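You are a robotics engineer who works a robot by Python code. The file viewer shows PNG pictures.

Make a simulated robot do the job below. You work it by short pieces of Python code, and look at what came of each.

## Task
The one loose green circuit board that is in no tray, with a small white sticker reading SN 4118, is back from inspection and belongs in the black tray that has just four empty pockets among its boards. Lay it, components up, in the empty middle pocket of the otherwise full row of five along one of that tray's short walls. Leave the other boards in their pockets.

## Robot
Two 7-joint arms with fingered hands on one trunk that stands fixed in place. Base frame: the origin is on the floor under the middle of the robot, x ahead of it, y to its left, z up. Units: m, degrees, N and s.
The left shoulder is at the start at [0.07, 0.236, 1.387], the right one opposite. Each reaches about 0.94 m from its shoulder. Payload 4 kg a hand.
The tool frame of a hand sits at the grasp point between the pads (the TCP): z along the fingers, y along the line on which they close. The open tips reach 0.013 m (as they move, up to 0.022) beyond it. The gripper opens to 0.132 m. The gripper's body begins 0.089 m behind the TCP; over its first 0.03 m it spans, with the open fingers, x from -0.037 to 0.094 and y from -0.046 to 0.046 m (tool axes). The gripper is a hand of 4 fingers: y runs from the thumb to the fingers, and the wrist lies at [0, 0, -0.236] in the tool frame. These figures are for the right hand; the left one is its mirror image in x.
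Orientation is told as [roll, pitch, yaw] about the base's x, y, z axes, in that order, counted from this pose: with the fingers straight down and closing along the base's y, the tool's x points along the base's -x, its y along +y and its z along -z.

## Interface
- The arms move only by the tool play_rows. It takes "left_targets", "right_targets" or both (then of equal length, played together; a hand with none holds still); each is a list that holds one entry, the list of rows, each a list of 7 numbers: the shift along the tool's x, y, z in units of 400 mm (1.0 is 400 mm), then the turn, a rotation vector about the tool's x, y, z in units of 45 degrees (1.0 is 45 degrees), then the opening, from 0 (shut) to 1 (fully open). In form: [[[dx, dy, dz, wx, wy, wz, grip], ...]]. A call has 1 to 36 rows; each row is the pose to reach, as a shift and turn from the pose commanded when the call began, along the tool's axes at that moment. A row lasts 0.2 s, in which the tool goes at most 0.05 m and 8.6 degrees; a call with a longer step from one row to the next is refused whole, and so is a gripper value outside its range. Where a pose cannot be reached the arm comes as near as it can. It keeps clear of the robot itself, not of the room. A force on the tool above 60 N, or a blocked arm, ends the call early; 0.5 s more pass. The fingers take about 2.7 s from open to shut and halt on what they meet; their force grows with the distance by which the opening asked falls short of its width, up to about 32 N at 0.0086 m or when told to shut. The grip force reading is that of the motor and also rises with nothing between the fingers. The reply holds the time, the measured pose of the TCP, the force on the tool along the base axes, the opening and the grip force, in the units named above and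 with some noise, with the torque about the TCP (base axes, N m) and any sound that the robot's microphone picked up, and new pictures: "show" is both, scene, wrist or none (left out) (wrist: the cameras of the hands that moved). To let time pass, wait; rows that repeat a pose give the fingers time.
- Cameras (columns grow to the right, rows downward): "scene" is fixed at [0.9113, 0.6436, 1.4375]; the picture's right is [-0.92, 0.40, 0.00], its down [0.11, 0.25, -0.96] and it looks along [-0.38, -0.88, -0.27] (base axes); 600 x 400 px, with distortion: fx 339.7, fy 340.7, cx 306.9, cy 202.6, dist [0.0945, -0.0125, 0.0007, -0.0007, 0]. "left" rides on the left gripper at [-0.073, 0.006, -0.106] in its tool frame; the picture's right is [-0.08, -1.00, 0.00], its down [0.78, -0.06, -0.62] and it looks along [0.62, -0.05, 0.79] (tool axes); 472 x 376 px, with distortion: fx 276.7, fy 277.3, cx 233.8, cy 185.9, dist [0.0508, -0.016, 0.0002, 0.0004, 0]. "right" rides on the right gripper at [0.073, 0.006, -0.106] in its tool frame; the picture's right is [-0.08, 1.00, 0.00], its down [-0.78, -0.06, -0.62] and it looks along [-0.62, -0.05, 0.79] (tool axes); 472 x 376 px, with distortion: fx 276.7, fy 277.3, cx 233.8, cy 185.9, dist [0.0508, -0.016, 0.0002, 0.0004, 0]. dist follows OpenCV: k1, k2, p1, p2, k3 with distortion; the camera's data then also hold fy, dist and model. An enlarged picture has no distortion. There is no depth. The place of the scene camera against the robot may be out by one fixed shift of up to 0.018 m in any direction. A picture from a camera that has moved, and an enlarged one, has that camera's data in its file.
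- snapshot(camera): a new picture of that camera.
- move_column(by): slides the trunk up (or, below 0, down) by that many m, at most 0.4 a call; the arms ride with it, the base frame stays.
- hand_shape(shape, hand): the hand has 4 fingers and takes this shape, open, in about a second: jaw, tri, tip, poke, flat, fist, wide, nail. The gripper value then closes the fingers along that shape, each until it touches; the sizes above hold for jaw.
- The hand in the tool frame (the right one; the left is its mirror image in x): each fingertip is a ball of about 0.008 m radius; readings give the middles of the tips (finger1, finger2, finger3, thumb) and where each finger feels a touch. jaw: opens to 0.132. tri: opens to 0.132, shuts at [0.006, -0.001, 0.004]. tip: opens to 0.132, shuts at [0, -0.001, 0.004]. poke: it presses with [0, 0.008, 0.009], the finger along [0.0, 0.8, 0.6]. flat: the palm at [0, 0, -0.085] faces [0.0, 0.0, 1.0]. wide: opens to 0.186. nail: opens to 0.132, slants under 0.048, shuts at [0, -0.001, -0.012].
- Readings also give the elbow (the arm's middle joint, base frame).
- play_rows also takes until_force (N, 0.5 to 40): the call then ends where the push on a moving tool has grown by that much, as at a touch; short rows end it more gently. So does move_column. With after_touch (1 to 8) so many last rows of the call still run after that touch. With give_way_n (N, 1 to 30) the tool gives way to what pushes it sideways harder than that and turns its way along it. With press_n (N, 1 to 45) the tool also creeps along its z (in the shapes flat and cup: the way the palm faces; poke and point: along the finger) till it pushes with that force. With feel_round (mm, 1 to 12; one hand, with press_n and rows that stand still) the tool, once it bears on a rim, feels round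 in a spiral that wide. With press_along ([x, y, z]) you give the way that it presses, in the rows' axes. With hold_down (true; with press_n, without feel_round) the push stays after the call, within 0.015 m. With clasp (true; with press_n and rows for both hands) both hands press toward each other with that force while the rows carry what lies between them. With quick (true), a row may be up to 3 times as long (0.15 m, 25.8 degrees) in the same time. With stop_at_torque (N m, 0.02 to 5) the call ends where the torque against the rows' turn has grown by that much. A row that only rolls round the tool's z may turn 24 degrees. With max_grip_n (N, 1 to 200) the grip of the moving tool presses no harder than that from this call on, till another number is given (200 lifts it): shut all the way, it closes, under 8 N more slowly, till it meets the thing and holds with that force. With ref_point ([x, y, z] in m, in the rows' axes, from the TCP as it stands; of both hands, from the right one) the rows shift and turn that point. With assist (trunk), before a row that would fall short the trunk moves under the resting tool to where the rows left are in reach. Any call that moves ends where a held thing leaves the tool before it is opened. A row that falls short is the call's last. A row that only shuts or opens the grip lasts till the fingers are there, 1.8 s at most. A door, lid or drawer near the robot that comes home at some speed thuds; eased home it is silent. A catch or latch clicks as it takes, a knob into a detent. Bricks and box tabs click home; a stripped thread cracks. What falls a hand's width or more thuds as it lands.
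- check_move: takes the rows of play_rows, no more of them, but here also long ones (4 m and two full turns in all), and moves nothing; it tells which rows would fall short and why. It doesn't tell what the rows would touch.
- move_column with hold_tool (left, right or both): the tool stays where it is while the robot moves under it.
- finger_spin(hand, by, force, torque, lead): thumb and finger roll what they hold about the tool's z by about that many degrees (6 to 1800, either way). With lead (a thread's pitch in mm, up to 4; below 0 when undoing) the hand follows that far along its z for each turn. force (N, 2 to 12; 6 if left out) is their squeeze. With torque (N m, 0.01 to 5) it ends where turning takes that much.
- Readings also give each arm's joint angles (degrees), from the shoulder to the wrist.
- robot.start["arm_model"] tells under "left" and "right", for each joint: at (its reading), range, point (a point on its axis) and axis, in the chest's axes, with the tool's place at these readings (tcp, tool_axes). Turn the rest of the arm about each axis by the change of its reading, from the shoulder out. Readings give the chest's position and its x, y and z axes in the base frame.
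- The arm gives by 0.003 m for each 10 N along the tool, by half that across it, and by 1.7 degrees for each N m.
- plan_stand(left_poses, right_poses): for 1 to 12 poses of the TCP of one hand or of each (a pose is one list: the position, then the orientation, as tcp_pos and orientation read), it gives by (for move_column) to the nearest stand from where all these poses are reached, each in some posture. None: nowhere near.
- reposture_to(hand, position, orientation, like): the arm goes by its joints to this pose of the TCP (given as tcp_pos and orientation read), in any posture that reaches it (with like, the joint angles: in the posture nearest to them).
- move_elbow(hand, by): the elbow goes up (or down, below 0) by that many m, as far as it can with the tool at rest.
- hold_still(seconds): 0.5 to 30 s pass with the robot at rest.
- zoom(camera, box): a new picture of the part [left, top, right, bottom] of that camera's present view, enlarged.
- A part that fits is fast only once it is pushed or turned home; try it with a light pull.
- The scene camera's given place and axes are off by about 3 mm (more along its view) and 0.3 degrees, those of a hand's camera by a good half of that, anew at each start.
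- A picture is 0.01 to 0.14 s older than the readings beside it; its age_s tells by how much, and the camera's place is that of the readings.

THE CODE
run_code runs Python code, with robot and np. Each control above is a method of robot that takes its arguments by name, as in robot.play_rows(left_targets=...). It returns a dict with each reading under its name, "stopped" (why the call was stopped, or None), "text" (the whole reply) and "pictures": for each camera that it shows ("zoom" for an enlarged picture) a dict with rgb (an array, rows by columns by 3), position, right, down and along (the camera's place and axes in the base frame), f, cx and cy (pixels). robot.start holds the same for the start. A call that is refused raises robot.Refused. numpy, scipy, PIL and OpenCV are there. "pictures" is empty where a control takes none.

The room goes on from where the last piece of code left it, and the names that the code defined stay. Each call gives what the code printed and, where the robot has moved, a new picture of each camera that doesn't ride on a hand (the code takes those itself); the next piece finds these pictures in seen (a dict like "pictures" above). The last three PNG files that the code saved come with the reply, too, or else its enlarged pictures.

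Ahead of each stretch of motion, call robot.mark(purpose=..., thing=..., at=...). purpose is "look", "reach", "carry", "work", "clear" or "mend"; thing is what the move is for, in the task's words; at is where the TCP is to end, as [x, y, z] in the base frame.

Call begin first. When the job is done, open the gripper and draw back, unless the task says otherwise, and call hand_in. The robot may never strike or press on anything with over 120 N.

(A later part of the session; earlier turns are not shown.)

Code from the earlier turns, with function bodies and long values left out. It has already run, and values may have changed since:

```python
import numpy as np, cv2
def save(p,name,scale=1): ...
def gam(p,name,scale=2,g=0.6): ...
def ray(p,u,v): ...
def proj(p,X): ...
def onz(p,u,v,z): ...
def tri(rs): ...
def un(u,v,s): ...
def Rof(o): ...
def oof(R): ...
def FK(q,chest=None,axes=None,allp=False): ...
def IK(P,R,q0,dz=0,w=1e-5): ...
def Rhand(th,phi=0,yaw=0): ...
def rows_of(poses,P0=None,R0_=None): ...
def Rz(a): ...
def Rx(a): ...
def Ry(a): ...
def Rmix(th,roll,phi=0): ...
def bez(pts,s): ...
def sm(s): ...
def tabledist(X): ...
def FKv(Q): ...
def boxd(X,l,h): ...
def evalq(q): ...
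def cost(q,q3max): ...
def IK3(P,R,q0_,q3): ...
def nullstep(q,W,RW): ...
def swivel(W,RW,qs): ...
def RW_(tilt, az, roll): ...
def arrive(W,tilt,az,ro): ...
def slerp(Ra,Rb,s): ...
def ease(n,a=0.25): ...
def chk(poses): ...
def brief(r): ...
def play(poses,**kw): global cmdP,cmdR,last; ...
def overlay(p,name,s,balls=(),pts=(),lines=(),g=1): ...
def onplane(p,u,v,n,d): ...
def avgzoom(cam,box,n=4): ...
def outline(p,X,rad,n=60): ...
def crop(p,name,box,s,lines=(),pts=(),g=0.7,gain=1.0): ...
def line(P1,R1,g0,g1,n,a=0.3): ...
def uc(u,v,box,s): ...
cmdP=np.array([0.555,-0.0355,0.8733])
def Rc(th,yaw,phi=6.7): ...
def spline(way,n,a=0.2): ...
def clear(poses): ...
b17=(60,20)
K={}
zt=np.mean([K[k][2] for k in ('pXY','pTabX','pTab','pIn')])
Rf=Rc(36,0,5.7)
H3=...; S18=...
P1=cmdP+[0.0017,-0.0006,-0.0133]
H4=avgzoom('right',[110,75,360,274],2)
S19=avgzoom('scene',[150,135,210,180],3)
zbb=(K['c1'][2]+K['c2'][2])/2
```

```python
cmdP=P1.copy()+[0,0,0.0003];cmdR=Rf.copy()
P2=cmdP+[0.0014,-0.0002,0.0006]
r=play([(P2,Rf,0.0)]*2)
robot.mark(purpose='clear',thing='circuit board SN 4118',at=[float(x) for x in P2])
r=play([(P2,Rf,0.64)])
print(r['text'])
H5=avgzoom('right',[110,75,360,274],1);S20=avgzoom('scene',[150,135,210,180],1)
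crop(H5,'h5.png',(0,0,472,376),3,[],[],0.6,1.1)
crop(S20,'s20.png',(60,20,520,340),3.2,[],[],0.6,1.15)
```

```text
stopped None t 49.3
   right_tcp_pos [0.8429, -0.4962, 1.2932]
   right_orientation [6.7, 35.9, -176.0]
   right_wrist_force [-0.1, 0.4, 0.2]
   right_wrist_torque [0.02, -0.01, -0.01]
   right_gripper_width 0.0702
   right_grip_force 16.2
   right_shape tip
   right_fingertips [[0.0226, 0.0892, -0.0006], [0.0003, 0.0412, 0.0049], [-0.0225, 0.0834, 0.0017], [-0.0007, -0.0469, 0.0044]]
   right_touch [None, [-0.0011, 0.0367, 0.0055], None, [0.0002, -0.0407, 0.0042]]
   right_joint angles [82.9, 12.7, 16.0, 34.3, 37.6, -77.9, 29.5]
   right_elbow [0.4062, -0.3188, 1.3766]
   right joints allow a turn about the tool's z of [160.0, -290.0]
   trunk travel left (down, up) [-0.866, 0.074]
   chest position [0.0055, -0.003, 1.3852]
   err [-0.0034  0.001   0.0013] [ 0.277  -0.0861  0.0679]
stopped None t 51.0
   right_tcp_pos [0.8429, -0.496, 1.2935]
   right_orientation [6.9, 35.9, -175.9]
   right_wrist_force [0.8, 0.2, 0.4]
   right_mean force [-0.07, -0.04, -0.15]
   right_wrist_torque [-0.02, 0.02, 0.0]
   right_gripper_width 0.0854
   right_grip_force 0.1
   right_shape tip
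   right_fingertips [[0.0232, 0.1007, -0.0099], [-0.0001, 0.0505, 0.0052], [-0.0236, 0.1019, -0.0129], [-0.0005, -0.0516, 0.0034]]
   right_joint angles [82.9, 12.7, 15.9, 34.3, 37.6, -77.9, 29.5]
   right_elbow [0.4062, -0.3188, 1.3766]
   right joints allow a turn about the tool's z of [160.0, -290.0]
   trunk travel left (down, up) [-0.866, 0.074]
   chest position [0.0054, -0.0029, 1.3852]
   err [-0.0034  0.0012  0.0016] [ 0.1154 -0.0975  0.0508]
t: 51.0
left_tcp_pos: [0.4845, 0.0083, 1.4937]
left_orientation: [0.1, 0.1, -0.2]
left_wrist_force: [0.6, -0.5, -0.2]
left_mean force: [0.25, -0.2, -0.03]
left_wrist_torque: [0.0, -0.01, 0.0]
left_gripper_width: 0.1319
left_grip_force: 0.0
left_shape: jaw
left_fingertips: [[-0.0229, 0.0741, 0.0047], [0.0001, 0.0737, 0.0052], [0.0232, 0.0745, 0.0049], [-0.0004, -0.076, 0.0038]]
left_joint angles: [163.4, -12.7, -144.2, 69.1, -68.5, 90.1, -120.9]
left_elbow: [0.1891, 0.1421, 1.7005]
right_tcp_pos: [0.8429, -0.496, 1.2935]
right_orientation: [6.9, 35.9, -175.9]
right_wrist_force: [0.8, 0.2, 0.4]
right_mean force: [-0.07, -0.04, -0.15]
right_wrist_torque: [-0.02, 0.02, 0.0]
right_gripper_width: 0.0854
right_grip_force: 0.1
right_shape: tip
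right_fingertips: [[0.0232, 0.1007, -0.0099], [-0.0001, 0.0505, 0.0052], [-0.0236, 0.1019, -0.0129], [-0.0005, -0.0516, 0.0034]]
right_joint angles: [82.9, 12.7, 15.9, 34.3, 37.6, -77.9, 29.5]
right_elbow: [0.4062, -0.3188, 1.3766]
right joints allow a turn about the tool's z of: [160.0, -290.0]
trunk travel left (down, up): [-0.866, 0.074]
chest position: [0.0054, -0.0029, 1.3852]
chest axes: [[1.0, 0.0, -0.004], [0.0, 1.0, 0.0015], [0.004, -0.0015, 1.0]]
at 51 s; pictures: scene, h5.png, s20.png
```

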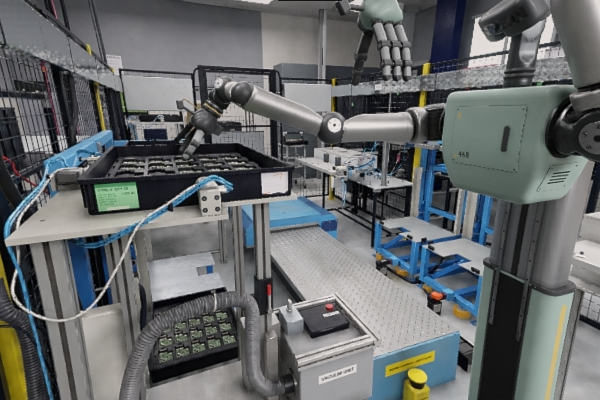

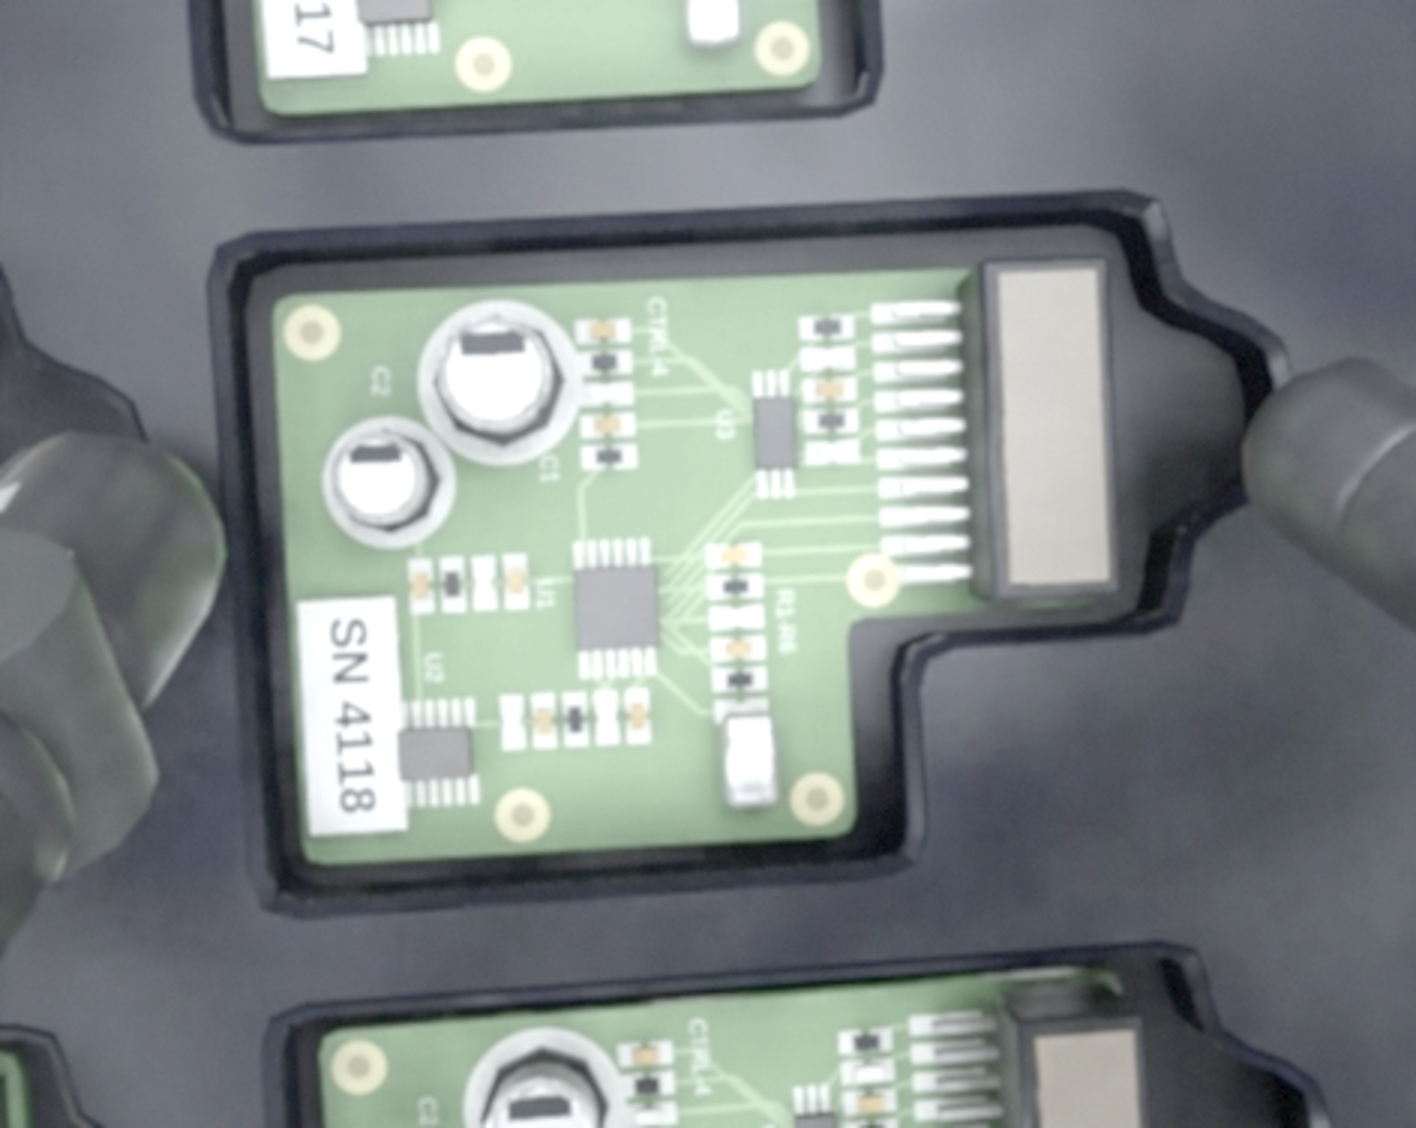

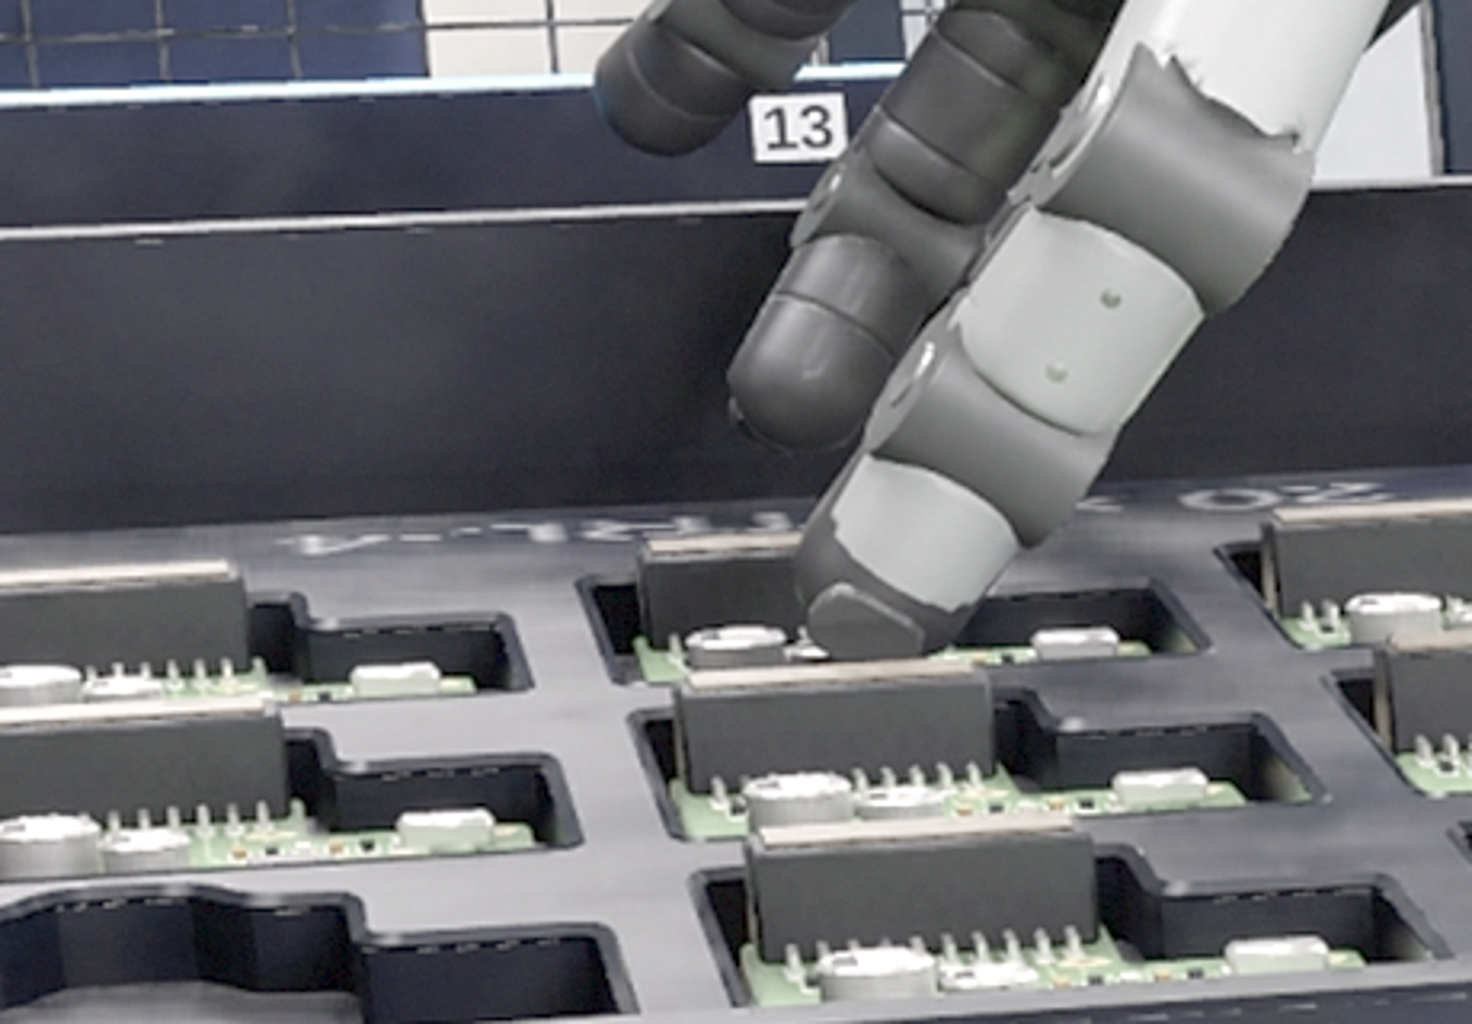

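```python
P0=cmdP.copy();Pe=np.array([0.71,-0.46,1.43]);Re=Rc(58,0,3)
ctrl=[P0,P0+[-0.004,0.003,0.05],[0.79,-0.48,1.40],Pe]
poses=[(bez(ctrl,s),slerp(Rf,Re,s),0.64+0.36*sm((s-0.2)/0.6)) for s in ease(13,0.35)]
chk(poses)
if 'every row is in reach' in robot.check_move(right_targets=[rows_of(poses)])['text']:
    robot.mark(purpose='clear',thing='circuit board SN 4118',at=[float(x) for x in Pe])
    r=play(poses)
    R21=robot.snapshot(camera='right')['pictures']['right'];gam(R21,'r21.png',2.6,0.75)
    S21=avgzoom('scene',[70,120,300,230],1);gam(S21,'s21.png',2.2,0.8)
    S22=avgzoom('scene',[150,140,210,180],1);gam(S22,'s22.png',2,0.6)
```

```text
max step 0.0274 2.61
every row is in reach
right fingertips at the last pose, as now bent (base frame): [[0.71, -0.558, 1.461], [0.711, -0.51, 1.431], [0.684, -0.562, 1.423], [0.71, -0.408, 1.426]]
stopped None t 54.6
   right_tcp_pos [0.7059, -0.46, 1.4321]
   right_orientation [5.0, 57.9, -175.7]
   right_wrist_force [-0.4, -0.6, -0.2]
   right_wrist_torque [-0.03, -0.04, 0.02]
   right_gripper_width 0.1325
   right_grip_force 0.0
   right_shape tip
   right_fingertips [[0.0229, 0.1027, -0.0122], [-0.0004, 0.0738, 0.0059], [-0.0236, 0.1019, -0.0129], [-0.0002, -0.0758, 0.0043]]
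   right_joint angles [63.5, 17.5, 8.0, 93.5, 54.0, -108.7, 25.2]
   right_elbow [0.3783, -0.3448, 1.2668]
   right joints allow a turn about the tool's z of [160.0, -280.0]
   trunk travel left (down, up) [-0.866, 0.074]
   chest position [0.0047, -0.0029, 1.3852]
   err [-0.0041  0.      0.0021] [0.3454 0.0019 0.0613]
at 55 s; pictures: scene, r21.png, s21.png, s22.png
```

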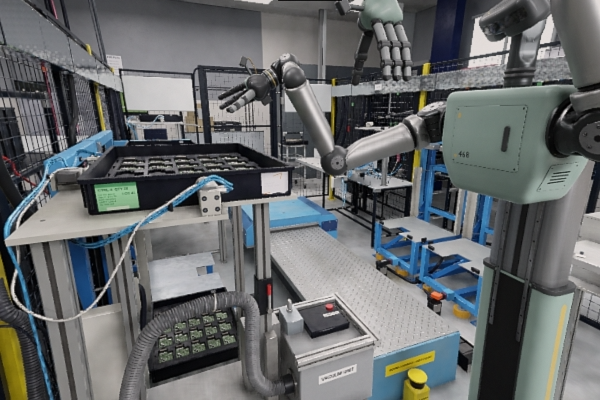

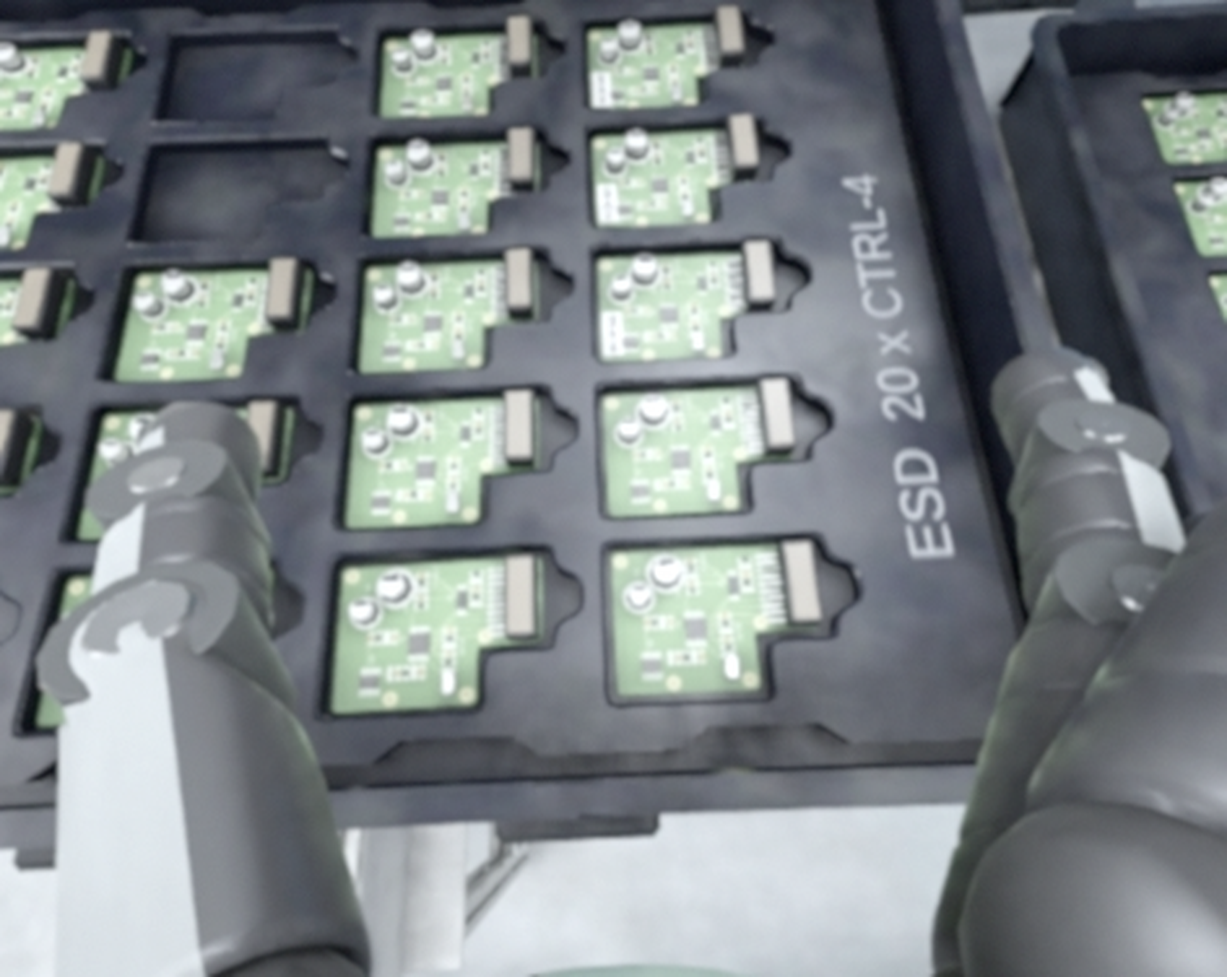

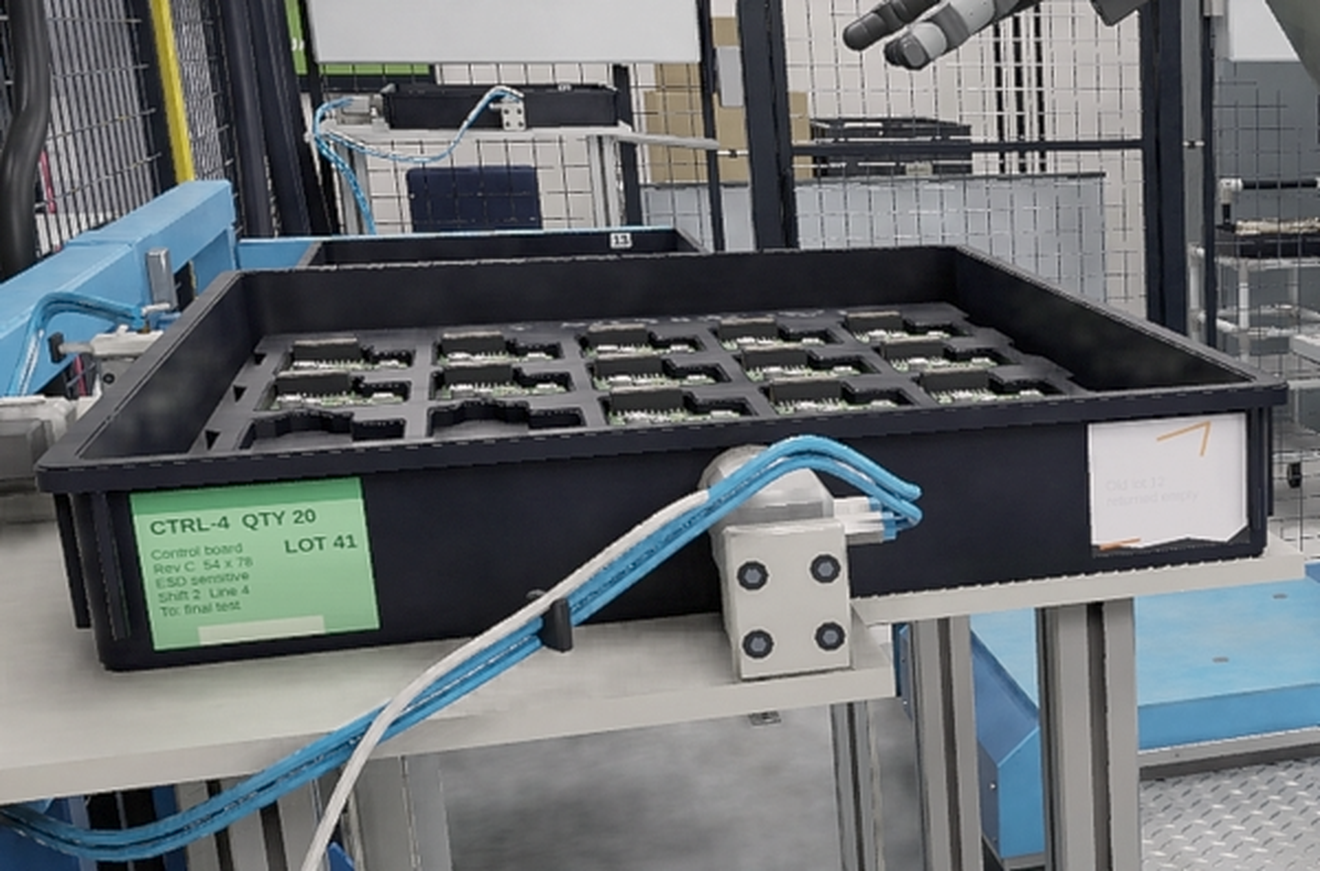

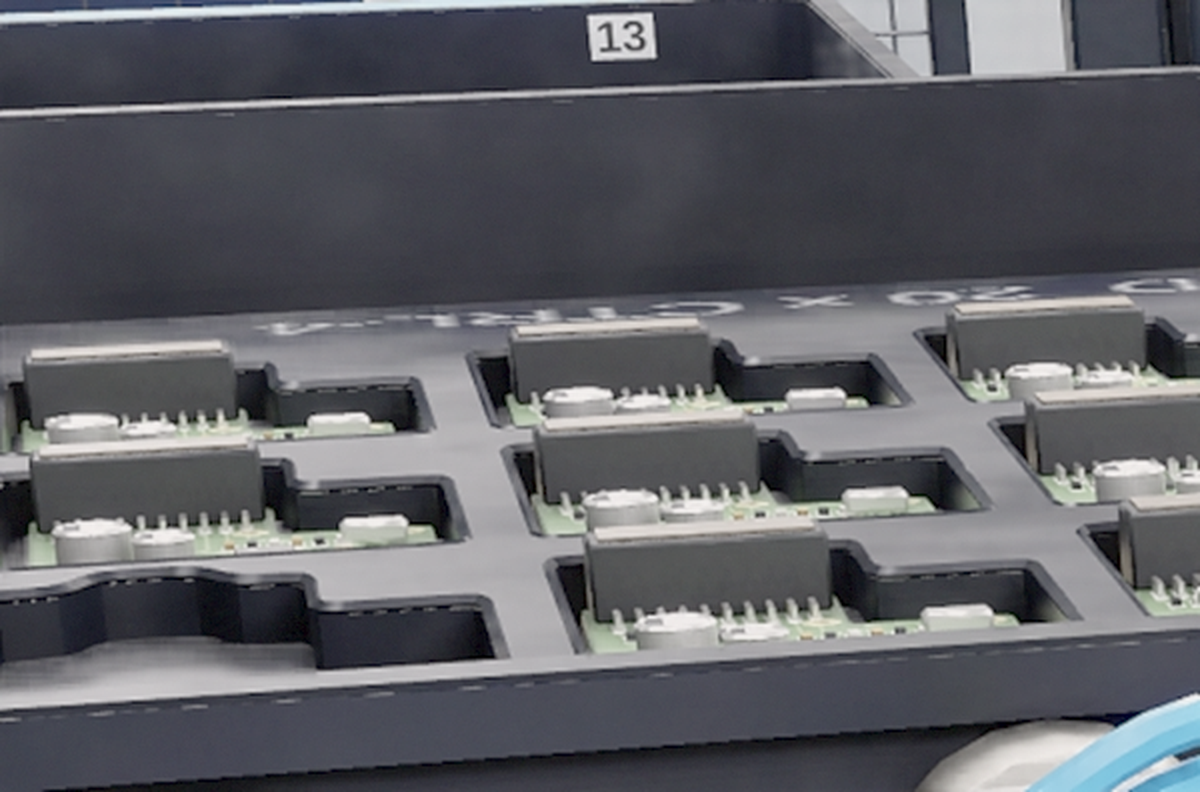

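Request:
hand_in()

```text
Handed in.
```

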